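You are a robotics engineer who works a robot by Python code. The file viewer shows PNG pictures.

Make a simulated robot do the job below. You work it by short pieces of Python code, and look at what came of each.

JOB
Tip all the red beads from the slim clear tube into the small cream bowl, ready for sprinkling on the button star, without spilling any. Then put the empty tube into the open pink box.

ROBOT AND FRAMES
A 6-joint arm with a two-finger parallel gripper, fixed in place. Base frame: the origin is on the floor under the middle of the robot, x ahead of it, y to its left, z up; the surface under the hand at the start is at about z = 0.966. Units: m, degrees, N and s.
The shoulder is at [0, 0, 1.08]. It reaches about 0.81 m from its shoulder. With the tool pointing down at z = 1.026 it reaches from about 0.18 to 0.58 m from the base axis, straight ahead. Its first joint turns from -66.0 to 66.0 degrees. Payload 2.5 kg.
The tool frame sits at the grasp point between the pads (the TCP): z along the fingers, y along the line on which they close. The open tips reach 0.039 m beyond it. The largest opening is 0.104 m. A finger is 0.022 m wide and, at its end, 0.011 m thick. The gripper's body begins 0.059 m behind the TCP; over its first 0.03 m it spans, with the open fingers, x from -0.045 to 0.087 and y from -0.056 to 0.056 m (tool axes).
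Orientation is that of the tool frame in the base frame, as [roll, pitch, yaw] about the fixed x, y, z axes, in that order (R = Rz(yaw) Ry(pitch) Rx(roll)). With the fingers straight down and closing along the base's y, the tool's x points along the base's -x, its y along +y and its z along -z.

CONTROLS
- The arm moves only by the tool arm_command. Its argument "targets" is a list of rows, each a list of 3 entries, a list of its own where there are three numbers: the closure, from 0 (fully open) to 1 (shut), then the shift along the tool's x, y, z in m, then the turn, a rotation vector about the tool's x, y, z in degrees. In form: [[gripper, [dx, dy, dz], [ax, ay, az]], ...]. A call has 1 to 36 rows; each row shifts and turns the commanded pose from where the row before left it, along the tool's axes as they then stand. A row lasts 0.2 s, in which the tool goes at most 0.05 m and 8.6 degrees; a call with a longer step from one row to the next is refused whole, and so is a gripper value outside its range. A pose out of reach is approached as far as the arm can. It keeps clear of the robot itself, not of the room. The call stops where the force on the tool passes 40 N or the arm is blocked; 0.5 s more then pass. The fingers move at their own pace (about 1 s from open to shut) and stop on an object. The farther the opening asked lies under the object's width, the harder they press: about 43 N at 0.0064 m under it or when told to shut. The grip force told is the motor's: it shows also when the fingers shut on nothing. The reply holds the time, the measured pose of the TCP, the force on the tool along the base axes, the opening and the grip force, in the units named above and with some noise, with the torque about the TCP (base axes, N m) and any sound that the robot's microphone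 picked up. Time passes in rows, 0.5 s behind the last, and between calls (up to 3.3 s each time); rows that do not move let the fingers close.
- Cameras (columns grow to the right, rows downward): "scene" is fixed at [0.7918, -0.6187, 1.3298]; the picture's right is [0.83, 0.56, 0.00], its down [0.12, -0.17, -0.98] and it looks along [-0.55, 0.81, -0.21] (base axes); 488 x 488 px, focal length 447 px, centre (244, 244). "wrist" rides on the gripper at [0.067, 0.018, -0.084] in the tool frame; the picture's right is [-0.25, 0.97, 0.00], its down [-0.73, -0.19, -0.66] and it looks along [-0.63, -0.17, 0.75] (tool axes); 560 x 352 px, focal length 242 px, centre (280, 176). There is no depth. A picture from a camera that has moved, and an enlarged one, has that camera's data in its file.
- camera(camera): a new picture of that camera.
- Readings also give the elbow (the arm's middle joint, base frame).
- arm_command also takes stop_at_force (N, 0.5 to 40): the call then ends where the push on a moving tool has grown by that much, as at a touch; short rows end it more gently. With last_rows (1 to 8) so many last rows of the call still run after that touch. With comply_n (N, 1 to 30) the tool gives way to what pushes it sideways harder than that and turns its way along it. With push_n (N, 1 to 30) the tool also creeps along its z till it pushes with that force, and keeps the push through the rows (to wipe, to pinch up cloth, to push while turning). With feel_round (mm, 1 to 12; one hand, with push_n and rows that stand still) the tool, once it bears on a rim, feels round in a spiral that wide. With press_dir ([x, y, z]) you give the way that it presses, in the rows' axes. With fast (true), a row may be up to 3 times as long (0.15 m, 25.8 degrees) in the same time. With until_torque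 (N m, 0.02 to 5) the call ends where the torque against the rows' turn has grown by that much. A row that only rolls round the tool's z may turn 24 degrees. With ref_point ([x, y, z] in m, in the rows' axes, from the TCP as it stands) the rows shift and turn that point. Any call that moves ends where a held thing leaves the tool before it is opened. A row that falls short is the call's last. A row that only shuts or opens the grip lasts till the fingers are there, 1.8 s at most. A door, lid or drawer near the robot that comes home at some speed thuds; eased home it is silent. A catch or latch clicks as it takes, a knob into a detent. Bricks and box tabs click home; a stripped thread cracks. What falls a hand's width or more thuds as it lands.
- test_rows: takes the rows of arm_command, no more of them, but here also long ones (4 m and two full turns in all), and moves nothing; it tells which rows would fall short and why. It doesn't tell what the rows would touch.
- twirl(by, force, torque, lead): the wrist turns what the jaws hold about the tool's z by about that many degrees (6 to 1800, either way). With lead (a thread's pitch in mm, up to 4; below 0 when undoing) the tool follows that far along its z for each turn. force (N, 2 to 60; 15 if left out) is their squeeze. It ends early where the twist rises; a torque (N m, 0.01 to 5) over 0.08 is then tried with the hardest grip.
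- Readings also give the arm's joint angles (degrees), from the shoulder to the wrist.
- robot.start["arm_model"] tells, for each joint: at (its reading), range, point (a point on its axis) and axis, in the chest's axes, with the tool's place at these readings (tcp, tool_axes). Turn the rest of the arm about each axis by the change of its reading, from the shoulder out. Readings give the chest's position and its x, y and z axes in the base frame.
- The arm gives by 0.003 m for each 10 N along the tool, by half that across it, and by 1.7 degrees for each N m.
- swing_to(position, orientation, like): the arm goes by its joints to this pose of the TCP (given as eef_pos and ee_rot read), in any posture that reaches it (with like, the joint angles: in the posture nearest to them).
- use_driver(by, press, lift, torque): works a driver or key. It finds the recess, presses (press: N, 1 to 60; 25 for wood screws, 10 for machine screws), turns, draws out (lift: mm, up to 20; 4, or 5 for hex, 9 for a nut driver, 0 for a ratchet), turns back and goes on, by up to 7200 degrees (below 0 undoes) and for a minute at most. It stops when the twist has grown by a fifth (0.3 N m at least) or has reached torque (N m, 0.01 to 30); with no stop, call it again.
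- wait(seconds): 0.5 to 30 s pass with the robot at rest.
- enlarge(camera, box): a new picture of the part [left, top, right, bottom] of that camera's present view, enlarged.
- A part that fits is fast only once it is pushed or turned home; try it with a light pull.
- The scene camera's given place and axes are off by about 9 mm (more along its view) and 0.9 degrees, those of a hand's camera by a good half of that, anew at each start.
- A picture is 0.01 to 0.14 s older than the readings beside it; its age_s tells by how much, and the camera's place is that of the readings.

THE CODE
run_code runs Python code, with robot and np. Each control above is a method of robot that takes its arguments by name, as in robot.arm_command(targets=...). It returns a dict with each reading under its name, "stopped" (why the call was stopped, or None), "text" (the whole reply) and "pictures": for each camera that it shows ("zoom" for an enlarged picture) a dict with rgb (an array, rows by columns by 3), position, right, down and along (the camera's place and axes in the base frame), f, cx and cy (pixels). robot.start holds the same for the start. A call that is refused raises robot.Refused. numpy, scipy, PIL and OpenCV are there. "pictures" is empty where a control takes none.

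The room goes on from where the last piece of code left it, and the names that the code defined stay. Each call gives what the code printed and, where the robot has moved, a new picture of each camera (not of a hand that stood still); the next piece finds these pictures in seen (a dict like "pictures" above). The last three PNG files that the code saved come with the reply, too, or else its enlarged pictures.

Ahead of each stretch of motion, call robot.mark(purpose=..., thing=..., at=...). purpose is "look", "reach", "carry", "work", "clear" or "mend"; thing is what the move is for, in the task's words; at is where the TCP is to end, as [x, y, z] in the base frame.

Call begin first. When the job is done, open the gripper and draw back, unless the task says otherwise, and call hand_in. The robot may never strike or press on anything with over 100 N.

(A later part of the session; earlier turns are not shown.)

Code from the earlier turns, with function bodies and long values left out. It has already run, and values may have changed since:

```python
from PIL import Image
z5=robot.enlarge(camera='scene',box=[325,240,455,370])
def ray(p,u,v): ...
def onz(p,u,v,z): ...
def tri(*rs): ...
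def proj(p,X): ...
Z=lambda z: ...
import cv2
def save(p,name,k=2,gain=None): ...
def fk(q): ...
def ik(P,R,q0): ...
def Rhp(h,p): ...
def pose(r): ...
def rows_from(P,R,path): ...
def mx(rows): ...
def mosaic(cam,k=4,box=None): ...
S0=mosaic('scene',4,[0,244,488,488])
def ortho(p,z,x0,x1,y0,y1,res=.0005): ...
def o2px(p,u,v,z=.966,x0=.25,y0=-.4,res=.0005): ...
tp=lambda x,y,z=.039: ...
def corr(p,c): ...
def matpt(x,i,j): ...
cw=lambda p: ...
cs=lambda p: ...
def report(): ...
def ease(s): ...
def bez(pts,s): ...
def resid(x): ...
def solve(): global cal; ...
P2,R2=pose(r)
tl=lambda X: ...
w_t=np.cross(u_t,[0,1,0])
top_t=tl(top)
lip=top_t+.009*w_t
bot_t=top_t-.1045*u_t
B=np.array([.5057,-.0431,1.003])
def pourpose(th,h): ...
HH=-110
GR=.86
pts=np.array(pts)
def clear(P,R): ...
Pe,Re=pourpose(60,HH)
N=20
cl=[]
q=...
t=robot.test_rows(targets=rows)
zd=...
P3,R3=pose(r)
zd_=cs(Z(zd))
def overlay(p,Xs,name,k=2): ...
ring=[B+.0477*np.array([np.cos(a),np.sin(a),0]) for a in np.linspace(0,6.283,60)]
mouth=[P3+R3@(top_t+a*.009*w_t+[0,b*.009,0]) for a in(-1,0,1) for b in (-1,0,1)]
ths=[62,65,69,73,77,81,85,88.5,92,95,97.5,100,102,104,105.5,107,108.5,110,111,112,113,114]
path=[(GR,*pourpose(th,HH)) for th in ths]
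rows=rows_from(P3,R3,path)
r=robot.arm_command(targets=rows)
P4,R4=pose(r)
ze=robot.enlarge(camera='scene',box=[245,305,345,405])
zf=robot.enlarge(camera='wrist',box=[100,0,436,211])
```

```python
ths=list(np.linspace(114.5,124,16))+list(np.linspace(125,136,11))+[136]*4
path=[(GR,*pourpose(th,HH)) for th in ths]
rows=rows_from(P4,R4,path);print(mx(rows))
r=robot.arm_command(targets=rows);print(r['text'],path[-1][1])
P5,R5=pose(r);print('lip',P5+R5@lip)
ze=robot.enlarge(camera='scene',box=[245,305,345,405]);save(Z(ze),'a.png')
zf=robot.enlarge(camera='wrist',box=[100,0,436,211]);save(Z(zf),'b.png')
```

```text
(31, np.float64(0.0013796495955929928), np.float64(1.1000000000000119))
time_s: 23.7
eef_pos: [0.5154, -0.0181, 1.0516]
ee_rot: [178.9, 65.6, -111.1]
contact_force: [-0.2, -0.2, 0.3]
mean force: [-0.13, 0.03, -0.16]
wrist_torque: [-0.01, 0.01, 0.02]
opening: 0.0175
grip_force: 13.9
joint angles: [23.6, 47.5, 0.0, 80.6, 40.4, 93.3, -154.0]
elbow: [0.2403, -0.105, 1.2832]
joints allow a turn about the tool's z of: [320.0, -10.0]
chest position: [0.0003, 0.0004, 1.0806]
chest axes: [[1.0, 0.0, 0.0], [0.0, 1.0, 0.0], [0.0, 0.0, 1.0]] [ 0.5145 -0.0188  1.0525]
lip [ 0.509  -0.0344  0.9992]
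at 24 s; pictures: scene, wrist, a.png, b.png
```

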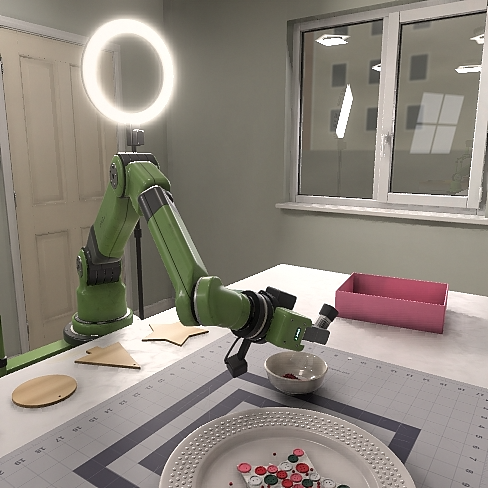

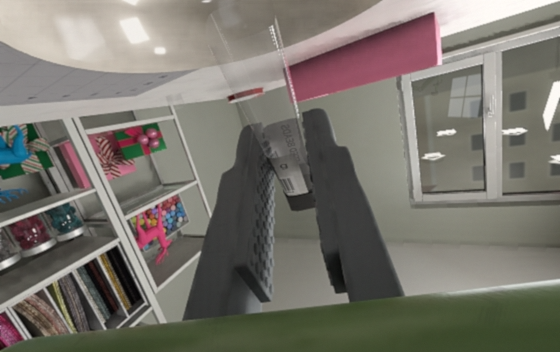

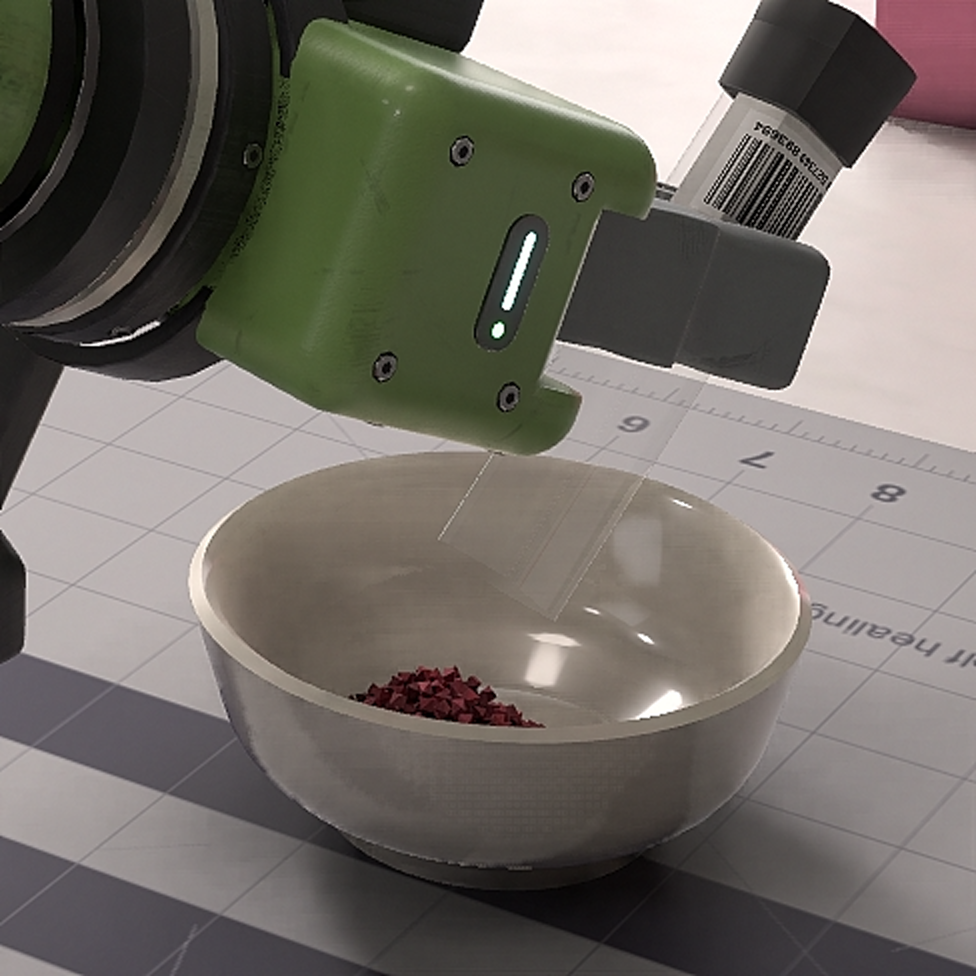

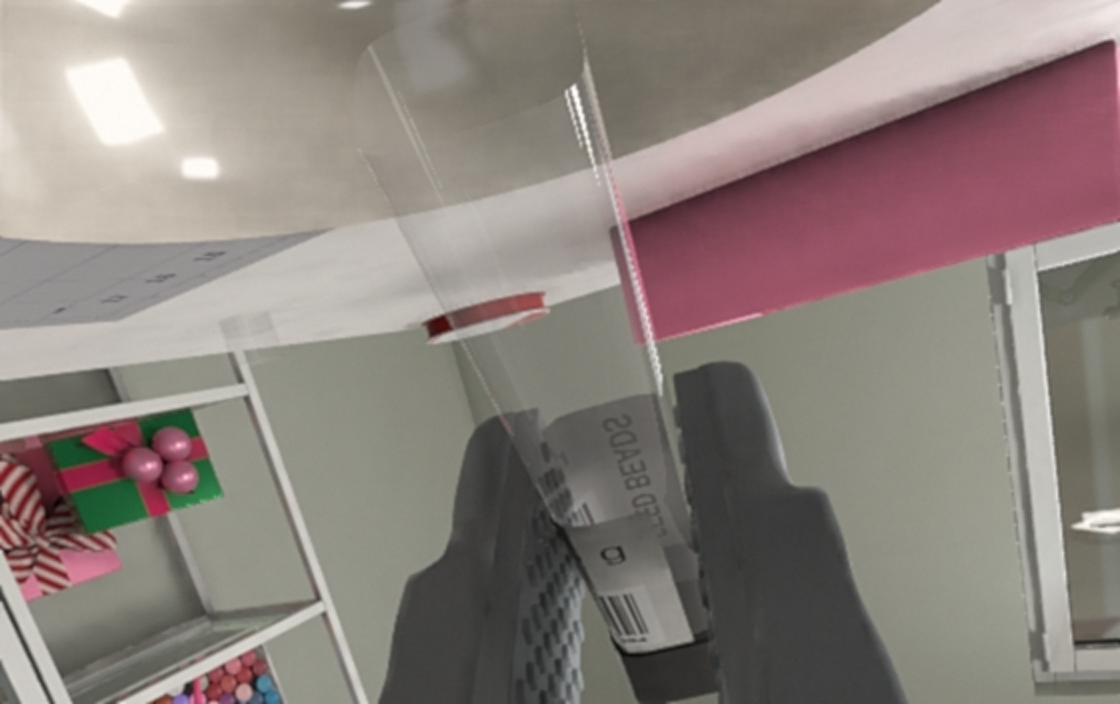

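```python
zg=robot.enlarge(camera='wrist',box=[220,125,360,213]);save(Z(zg),'a.png',2,(10,170))
zh=robot.enlarge(camera='scene',box=[200,300,388,488]);save(Z(zh),'b.png')
bx=[onz(cs(Z(z5)),*q,1.0244) for q in [(39,191),(451,248),(464,164),(107,122)]];print(bx,np.mean(bx,0))
print(tri(ray(cs(Z(z5)),451,248),ray(cw(Z(zf)),637/2,344/2)),tri(ray(cs(Z(z5)),442,352),ray(cw(Z(zf)),611/2,227/2)))
```

```text
[array([0.4333, 0.2774, 1.0244]), array([0.6504, 0.3076, 1.0244]), array([0.6268, 0.4781, 1.0244]), array([0.4102, 0.4475, 1.0244])] [0.5302 0.3776 1.0244]
(array([0.6495, 0.3104, 1.0246]), [np.float64(0.0011360618680594254), np.float64(0.0011360618680593077)]) (array([0.6499, 0.3131, 0.9652]), [np.float64(0.0007674159347718107), np.float64(0.0007674159347720558)])
at 24 s; pictures: a.png, b.png
```

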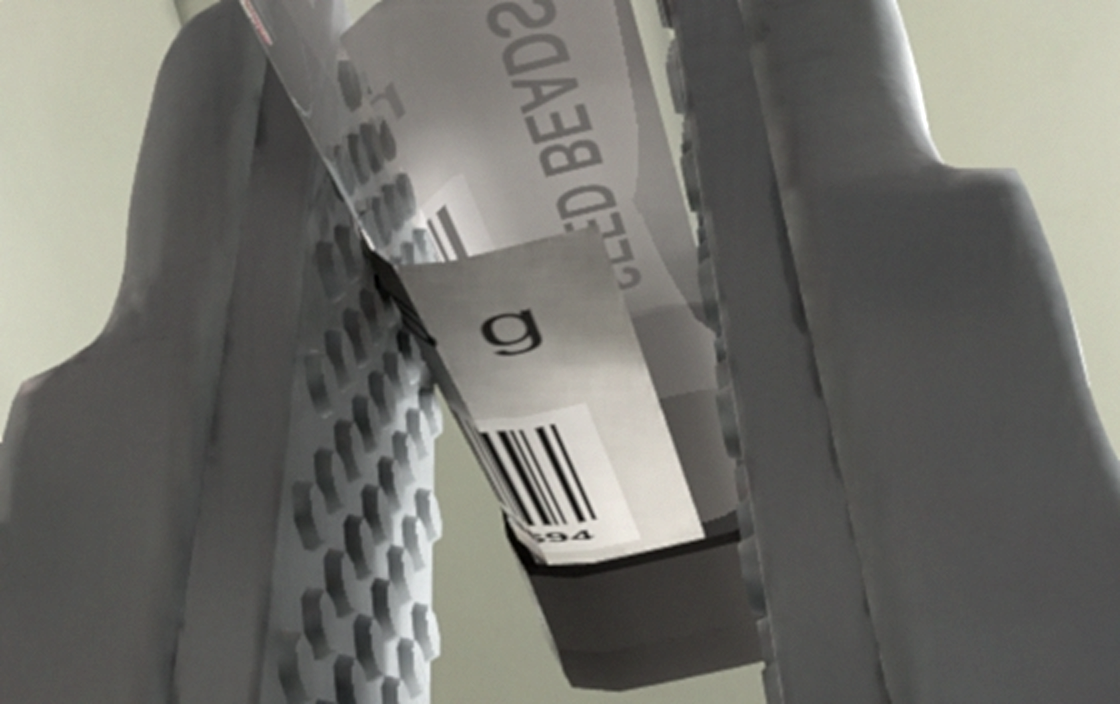

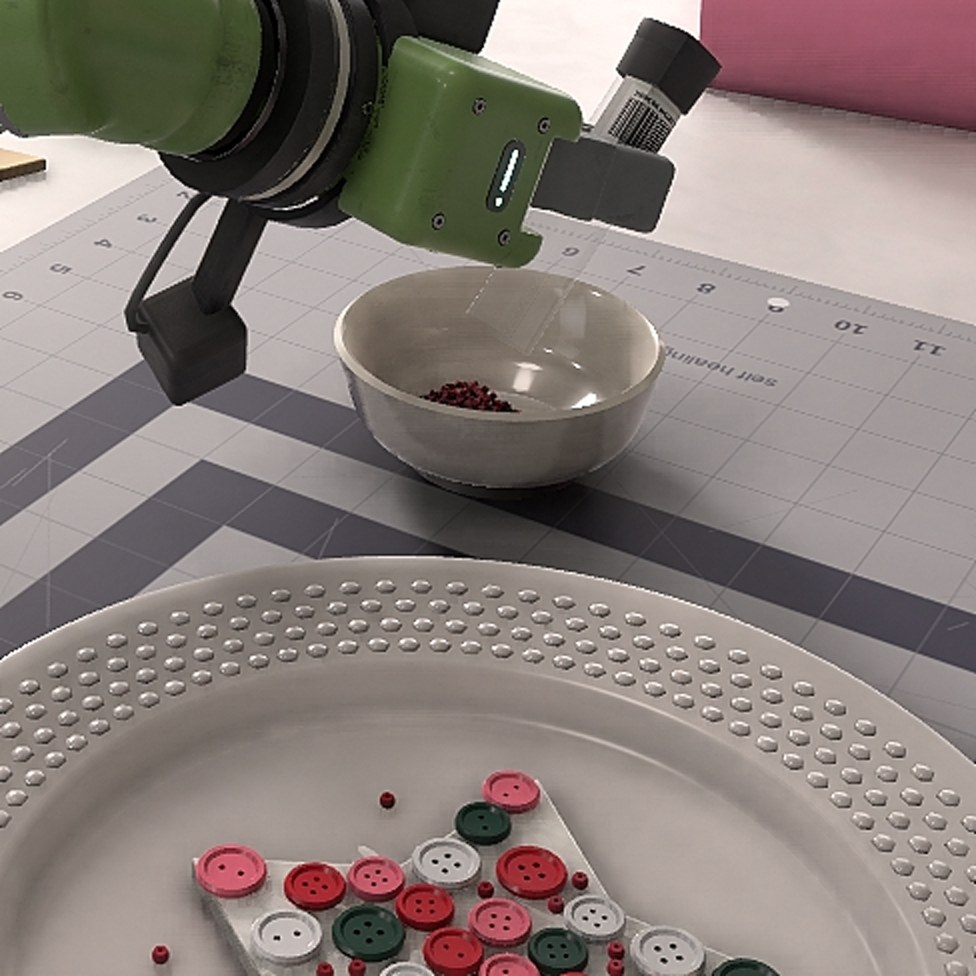

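```python
cr,cd,ca=np.array([-.2534,.9673,0]),np.array([-.7293,-.1916,-.6569]),np.array([-.6356,-.1658,.7541])
camc=[np.array([.067,.018,-.084])+a*.016*cr+b*.016*cd+c*ca for a in(-1,1) for b in(-1,1) for c in(0,-.025)]
overlay(cs(Z(zh)),[P5+R5@c for c in camc],'a.png')
mid_t=(top_t+bot_t)/2
HB=-135;C=np.array([.512,.368,.9652+.003+.011])
Rp=Rhp(HB,109.5);Pp=C-Rp@mid_t;print('place',Pp,'cam low',min((Pp+Rp@c)[2] for c in camc),'tips',(Pp+Rp@[.011,0,.0246])[2],(Pp+Rp@[.011,0,.028])[2])
Rh=Rhp(HB,117);Ph=Pp+[-.008,-.012,.075]
N=22;path=[];q=np.array(r['joint angles'])
for i in range(1,N+1):
    s=ease(i/N);p=bez([P5,P5+[0,.01,.075],Ph+[-.005,-.07,.06],Ph],s)
    R=Rhp(HH+(HB-HH)*s**1.5,155.6+(117-155.6)*s);path.append((GR,p,R));q,e=ik(p,R,q);print(p,q.round(0),round(e,3),clear(p,R))
print(ik(Pp,Rp,q))
rows=rows_from(P5,R5,path);print(mx(rows))
print(robot.test_rows(targets=rows_from(P5,R5,path+[(GR,Pp,Rp)]))['text'])
```

```text
place [0.5103 0.3663 0.9939] cam low 1.0355973964263114 tips 0.9670757657478718 0.9638707846781583
[ 0.5154 -0.0179  1.0529] [  24.   47.   -0.   80.   40.   93. -154.] 0.0 (np.float64(0.017), np.float64(0.0319))
[ 0.5154 -0.0169  1.0567] [  23.   47.   -0.   80.   40.   93. -153.] 0.0 (np.float64(0.0161), np.float64(0.0366))
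[ 0.5153 -0.0145  1.0625] [  23.   45.    0.   81.   40.   92. -151.] 0.0 (np.float64(0.0167), np.float64(0.0426))
[ 0.515  -0.0094  1.0696] [  22.   44.    0.   81.   39.   90. -149.] 0.0 (np.float64(0.0206), np.float64(0.0502))
[ 0.5146 -0.0007  1.0774] [  21.   42.   -0.   82.   39.   88. -146.] 0.0 (np.float64(0.0282), np.float64(0.0587))
[0.5138 0.0125 1.0855] [  19.   39.   -0.   83.   40.   85. -142.] 0.0 (np.float64(0.0317), np.float64(0.0675))
[0.5129 0.0307 1.0931] [  16.   37.    0.   85.   40.   80. -137.] 0.0 (np.float64(0.0396), np.float64(0.076))
[0.5116 0.0537 1.0998] [  13.   34.   -0.   87.   41.   75. -132.] 0.0 (np.float64(0.0521), np.float64(0.0837))
[0.5102 0.0812 1.1052] [   9.   32.    0.   88.   41.   70. -125.] 0.0 (np.float64(0.071), np.float64(0.0903))
[0.5086 0.1123 1.109 ] [   4.   30.   -0.   89.   41.   64. -117.] 0.0 (np.float64(0.0794), np.float64(0.0954))
[0.507  0.1456 1.1109] [  -2.   29.   -0.   89.   39.   58. -107.] 0.0 (np.float64(0.0894), np.float64(0.0988))
[0.5055 0.1798 1.111 ] [ -7.  28.   0.  88.  36.  53. -96.] 0.0 (np.float64(0.108), np.float64(0.1004))
[0.5041 0.2133 1.1092] [-13.  29.   0.  86.  31.  49. -84.] 0.0 (np.float64(0.1313), np.float64(0.1003))
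[0.503  0.2447 1.1059] [-18.  31.   0.  83.  24.  47. -72.] 0.0 (np.float64(0.156), np.float64(0.0986))
[0.5021 0.2728 1.1012] [-22.  33.   0.  79.  16.  47. -61.] 0.0 (np.float64(0.1796), np.float64(0.0955))
[0.5017 0.2968 1.0955] [-26.  35.  -0.  75.   9.  48. -51.] 0.0 (np.float64(0.2005), np.float64(0.0915))
[0.5015 0.3163 1.0893] [-28.  38.   0.  71.   4.  50. -44.] 0.0 (np.float64(0.2179), np.float64(0.0868))
[0.5015 0.3313 1.0832] [-30.  40.  -0.  67.  -1.  52. -38.] 0.0 (np.float64(0.2314), np.float64(0.0819))
[0.5018 0.342  1.0776] [-32.  42.  -0.  63.  -4.  54. -35.] 0.0 (np.float64(0.2413), np.float64(0.0774))
[0.502  0.3491 1.073 ] [-33.  44.  -0.  61.  -7.  56. -32.] 0.0 (np.float64(0.2478), np.float64(0.0737))
[0.5023 0.3531 1.07  ] [-33.  45.  -0.  59.  -8.  58. -31.] 0.0 (np.float64(0.2515), np.float64(0.0712))
[0.5023 0.3543 1.0689] [-33.  45.  -0.  59.  -9.  58. -30.] 0.0 (np.float64(0.2527), np.float64(0.0703))
(array([-34.5172,  57.1471,   0.    ,  48.3027, -13.4269,  64.9577,
       -29.9606]), np.float64(5.831879738319204e-12))
(22, np.float64(0.03419783293786112), np.float64(3.23138381260209))
every row is in reach
at 24 s; pictures: scene, wrist, a.png
```

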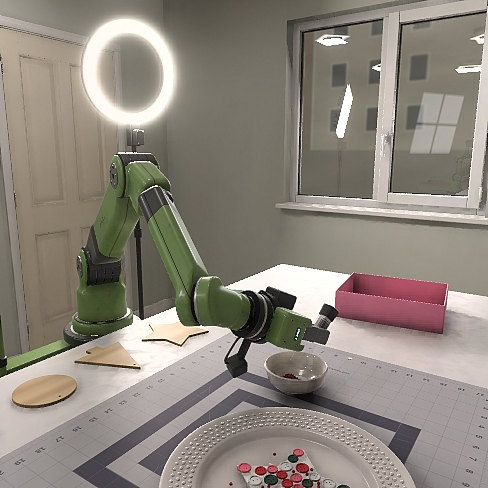

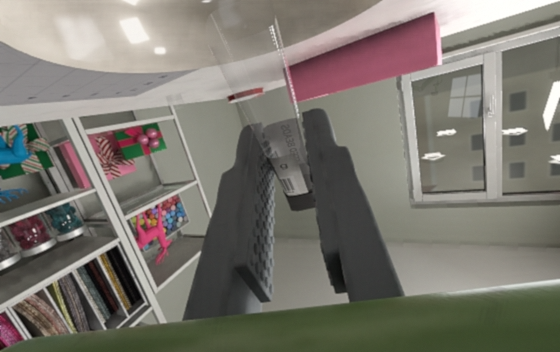

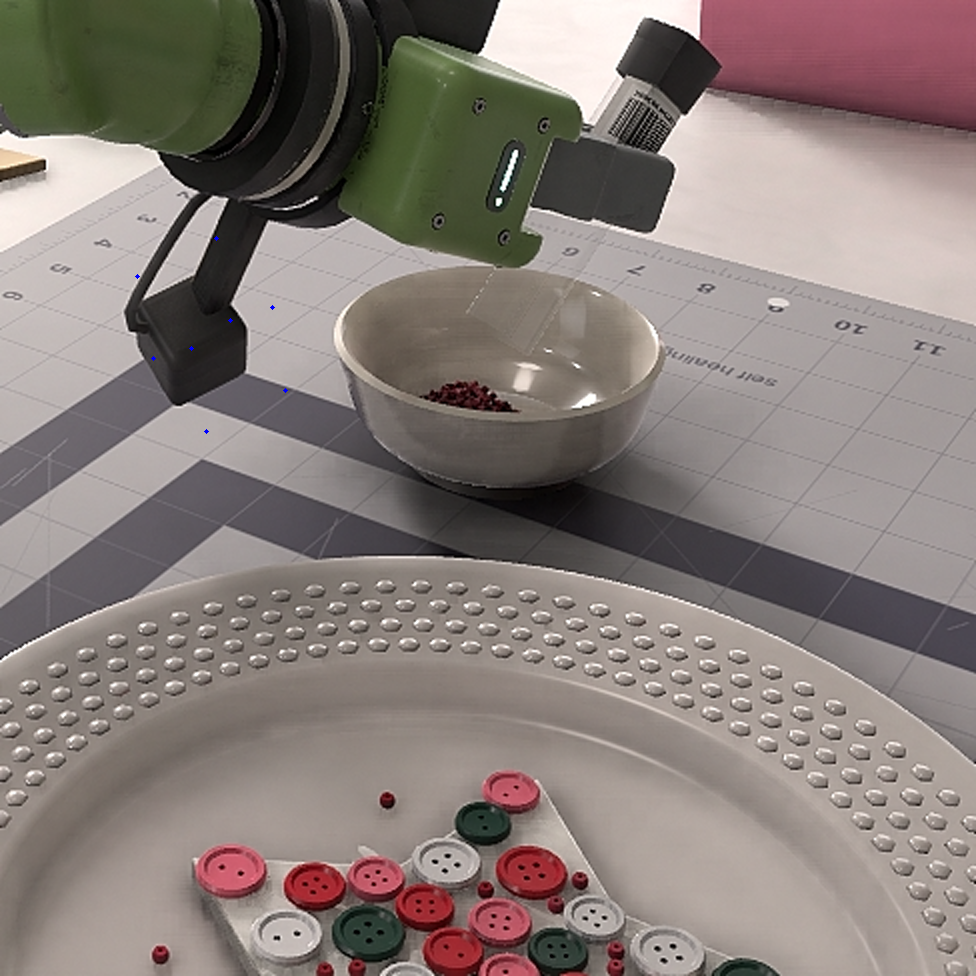

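```python
robot.mark(purpose='carry',thing='empty tube into the open pink box',at=(Pp+[0,0,.006]).tolist())
r=robot.arm_command(targets=rows);print(r['text'],Ph)
P6,R6=pose(r)
zi=robot.enlarge(camera='scene',box=[325,215,455,345]);save(Z(zi),'a.png')
W6=mosaic('wrist',2);save(W6,'b.png',1)
```

```text
time_s: 28.6
eef_pos: [0.501, 0.3524, 1.0696]
ee_rot: [179.9, 27.5, -135.0]
contact_force: [-0.2, 0.0, 0.1]
wrist_torque: [0.0, 0.02, 0.01]
opening: 0.0175
grip_force: 14.1
joint angles: [-33.3, 44.6, 0.0, 59.9, -7.9, 56.9, -30.4]
elbow: [0.2104, 0.1393, 1.296]
joints allow a turn about the tool's z of: [200.0, -140.0]
chest position: [0.0003, 0.0004, 1.0806]
chest axes: [[1.0, 0.0, 0.0], [0.0, 1.0, 0.0], [0.0, 0.0, 1.0]] [0.5023 0.3543 1.0689]
at 29 s; pictures: scene, wrist, a.png, b.png
```

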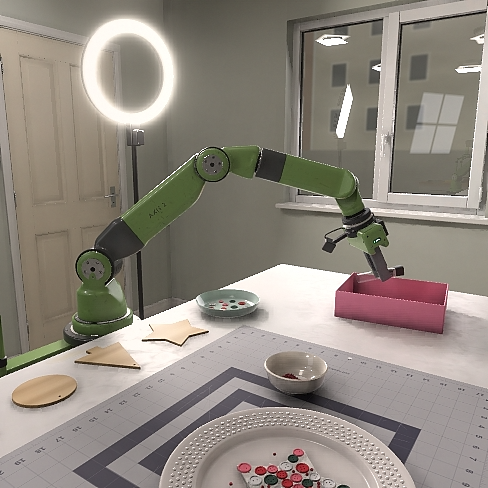

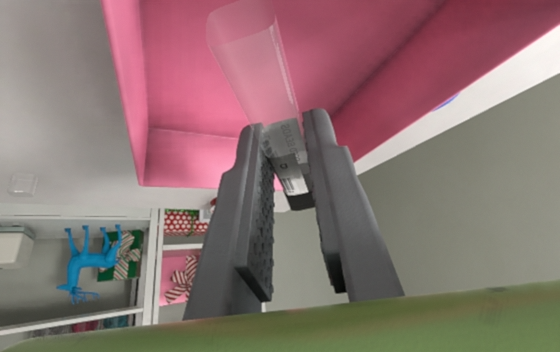

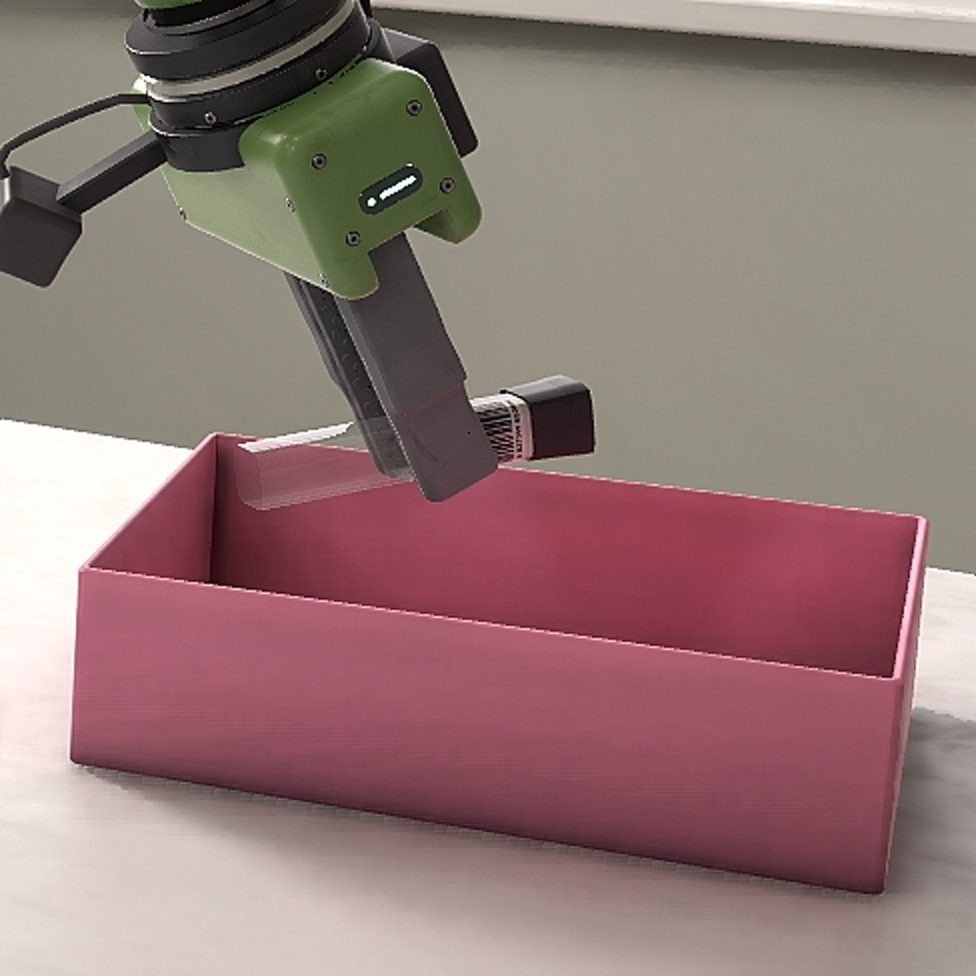

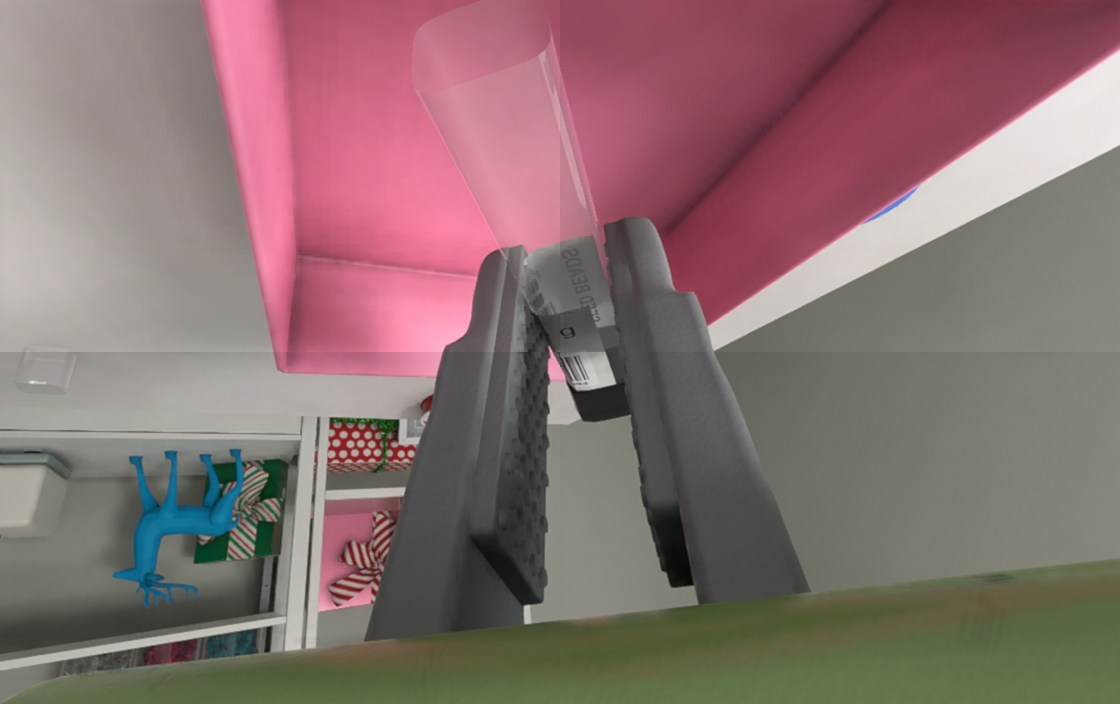

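```python
m6=cw(W6);ct=onz(m6,283,371,1.0244);print('corner top',ct)
o,d=ray(m6,298,257);k=np.linalg.norm((ct-o)[:2]-0)/np.linalg.norm(d[:2]);print('floor corner',o+d*(k-.002))
Pa=Pp+[0,0,.012];path=[]
for i in range(1,8):
    s=ease(i/7);path.append((GR,P6+(Pa-P6)*s,Rhp(HB,117.5+(110-117.5)*s)))
r=robot.arm_command(targets=rows_from(P6,R6,path));print(r['text'])
P7,R7=pose(r)
if not r['stopped'] and abs(r['contact_force'][2])<2:
    r=robot.arm_command(targets=rows_from(P7,R7,[(GR,P7-[0,0,.002*i],R7) for i in range(1,7)]),stop_at_force=2.0);print(r['text'])
```

```text
corner top [0.6503 0.3084 1.0244]
floor corner [0.6485 0.31   0.9682]
time_s: 30.5
eef_pos: [0.5121, 0.368, 1.0073]
ee_rot: [-179.8, 19.5, -134.8]
contact_force: [0.0, 0.6, -0.3]
wrist_torque: [-0.02, -0.03, -0.01]
opening: 0.0175
grip_force: 14.1
joint angles: [-34.6, 57.1, 0.0, 45.7, -14.8, 68.0, -30.6]
elbow: [0.2407, 0.1663, 1.2367]
joints allow a turn about the tool's z of: [200.0, -140.0]
chest position: [0.0003, 0.0004, 1.0806]
chest axes: [[1.0, 0.0, 0.0], [0.0, 1.0, 0.0], [0.0, 0.0, 1.0]]
time_s: 32.5
eef_pos: [0.5108, 0.3665, 0.9965]
ee_rot: [-179.7, 19.5, -134.9]
contact_force: [-0.8, -0.5, 0.4]
wrist_torque: [-0.02, 0.01, -0.02]
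opening: 0.0175
grip_force: 14.3
joint angles: [-34.6, 57.4, 0.0, 47.4, -14.0, 65.6, -30.0]
elbow: [0.2412, 0.1645, 1.2344]
joints allow a turn about the tool's z of: [200.0, -140.0]
chest position: [0.0003, 0.0004, 1.0806]
chest axes: [[1.0, 0.0, 0.0], [0.0, 1.0, 0.0], [0.0, 0.0, 1.0]]
stopped in row 6: the force on the tool changed by as much as was asked; the commanded pose now lies on the row's line, as far along as the tool got
at 33 s; pictures: scene, wrist
```

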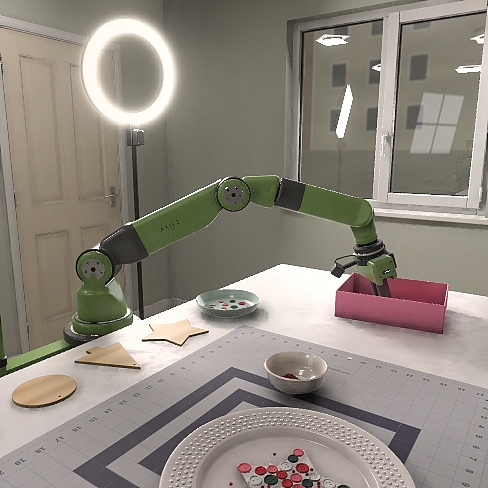

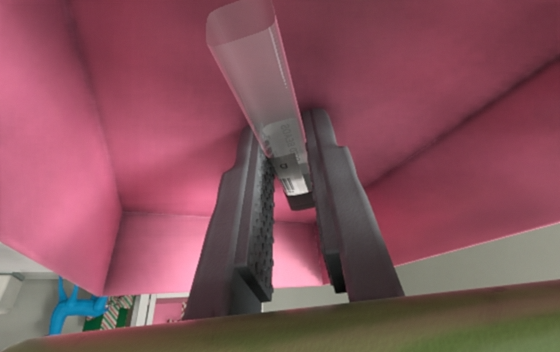

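```python
P8,R8=pose(r);Pf=np.array([.46,.325,1.14])
path=[(.80,P8+[0,0,.0012],R8),(.73,P8+[0,0,.0028],R8),(.65,P8+[0,0,.0045],R8),(.6,P8+[0,0,.006],R8)]
N=10
for i in range(1,N+1):
    s=ease(i/N);path.append((.6*(1-np.clip((s-.3)/.6,0,1)),bez([P8+[0,0,.006],P8+[-.008,-.006,.09],Pf],s),R8))
rows=rows_from(P8,R8,path);t=robot.test_rows(targets=rows);print(t['text'],mx(rows))
if 'every row' in t['text']:
    robot.mark(purpose='clear',thing='empty tube',at=Pf.tolist())
    r=robot.arm_command(targets=rows);print(r['text'])
    save(Z(robot.enlarge(camera='wrist',box=[150,0,430,176])),'a.png')
    save(mosaic('scene',4,[0,244,488,488]),'b.png',1)
```

```text
every row is in reach (14, np.float64(0.022751021042556073), np.float64(0.0))
time_s: 35.8
eef_pos: [0.4595, 0.3259, 1.1397]
ee_rot: [-179.8, 19.9, -134.8]
contact_force: [-0.9, -0.9, 0.3]
wrist_torque: [0.01, -0.01, -0.02]
opening: 0.1032
grip_force: 0.0
joint angles: [-34.0, 37.4, 0.0, 56.3, -18.6, 78.9, -34.4]
elbow: [0.1825, 0.1258, 1.327]
joints allow a turn about the tool's z of: [200.0, -130.0]
chest position: [0.0003, 0.0004, 1.0806]
chest axes: [[1.0, 0.0, 0.0], [0.0, 1.0, 0.0], [0.0, 0.0, 1.0]]
at 36 s; pictures: scene, wrist, a.png, b.png
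```

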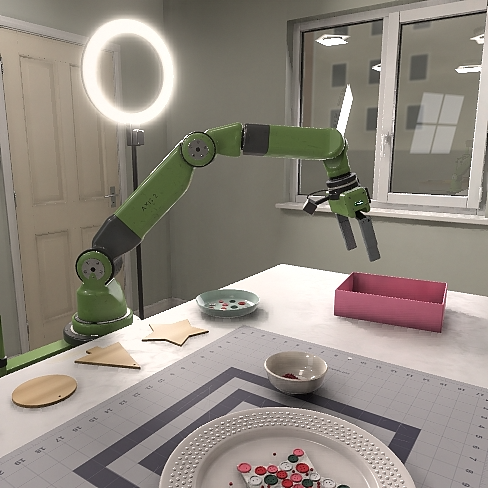

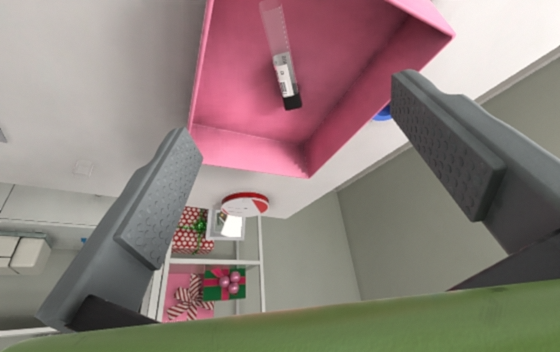

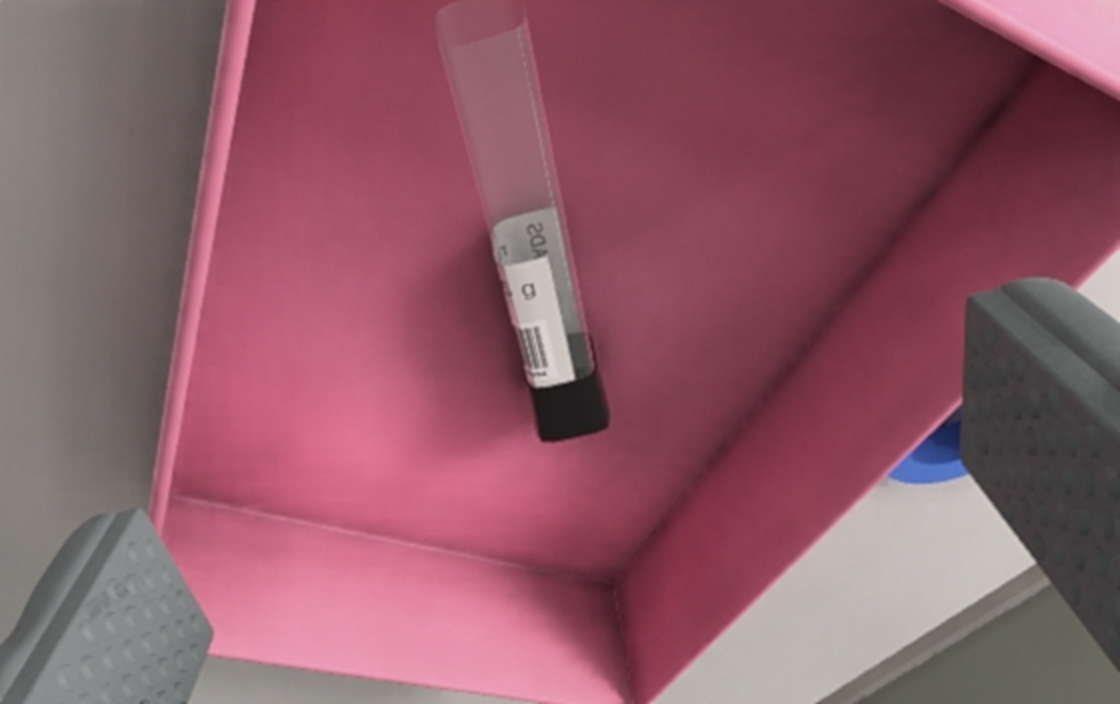

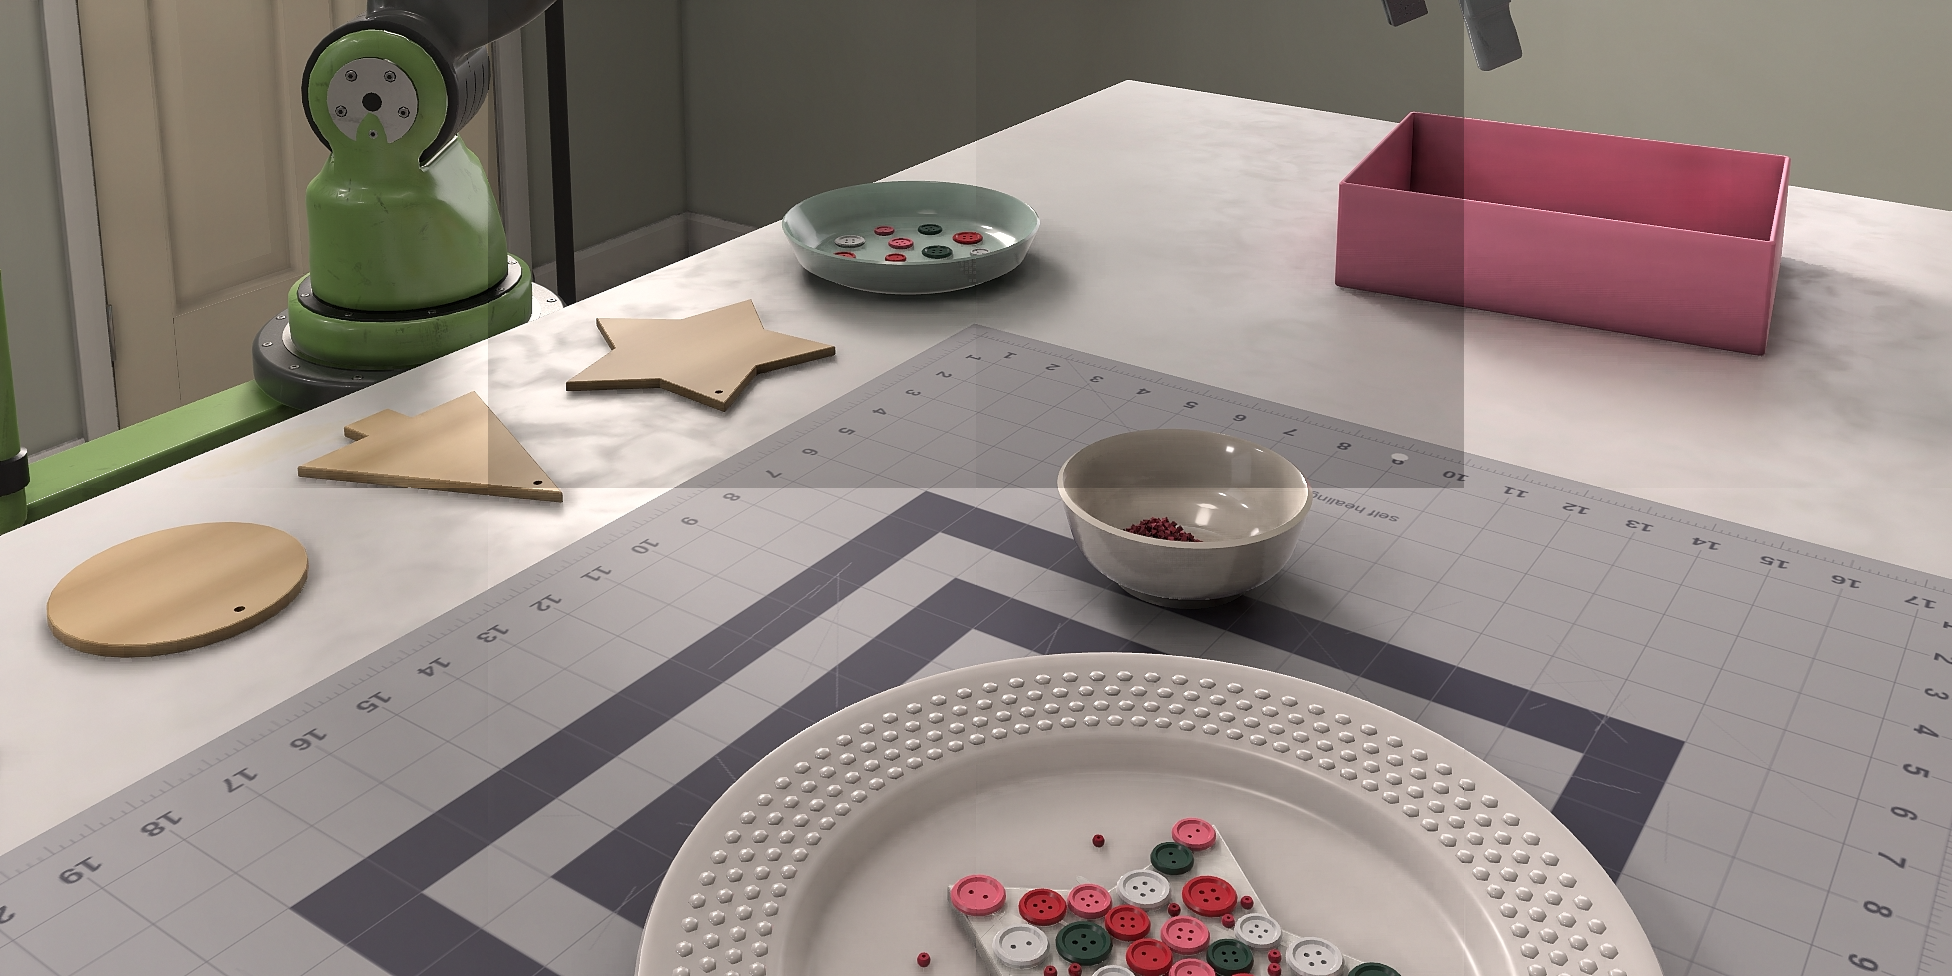

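```python
s0=cs(S0)
for a,b in [((1338,289),(1336,285)),((1769,360),(1762,355))]:
    d=onz(s0,*b,.9652)-onz(s0,*a,.9652);print(d,np.linalg.norm(d))
```

```text
[-0.0034  0.0052  0.    ] 0.006214410221923041
[-0.0042  0.0048  0.    ] 0.0063743906571049926
at 36 s; pictures: none, as the robot has not moved
```

Request:
hand_in()

```text
Handed in.
```

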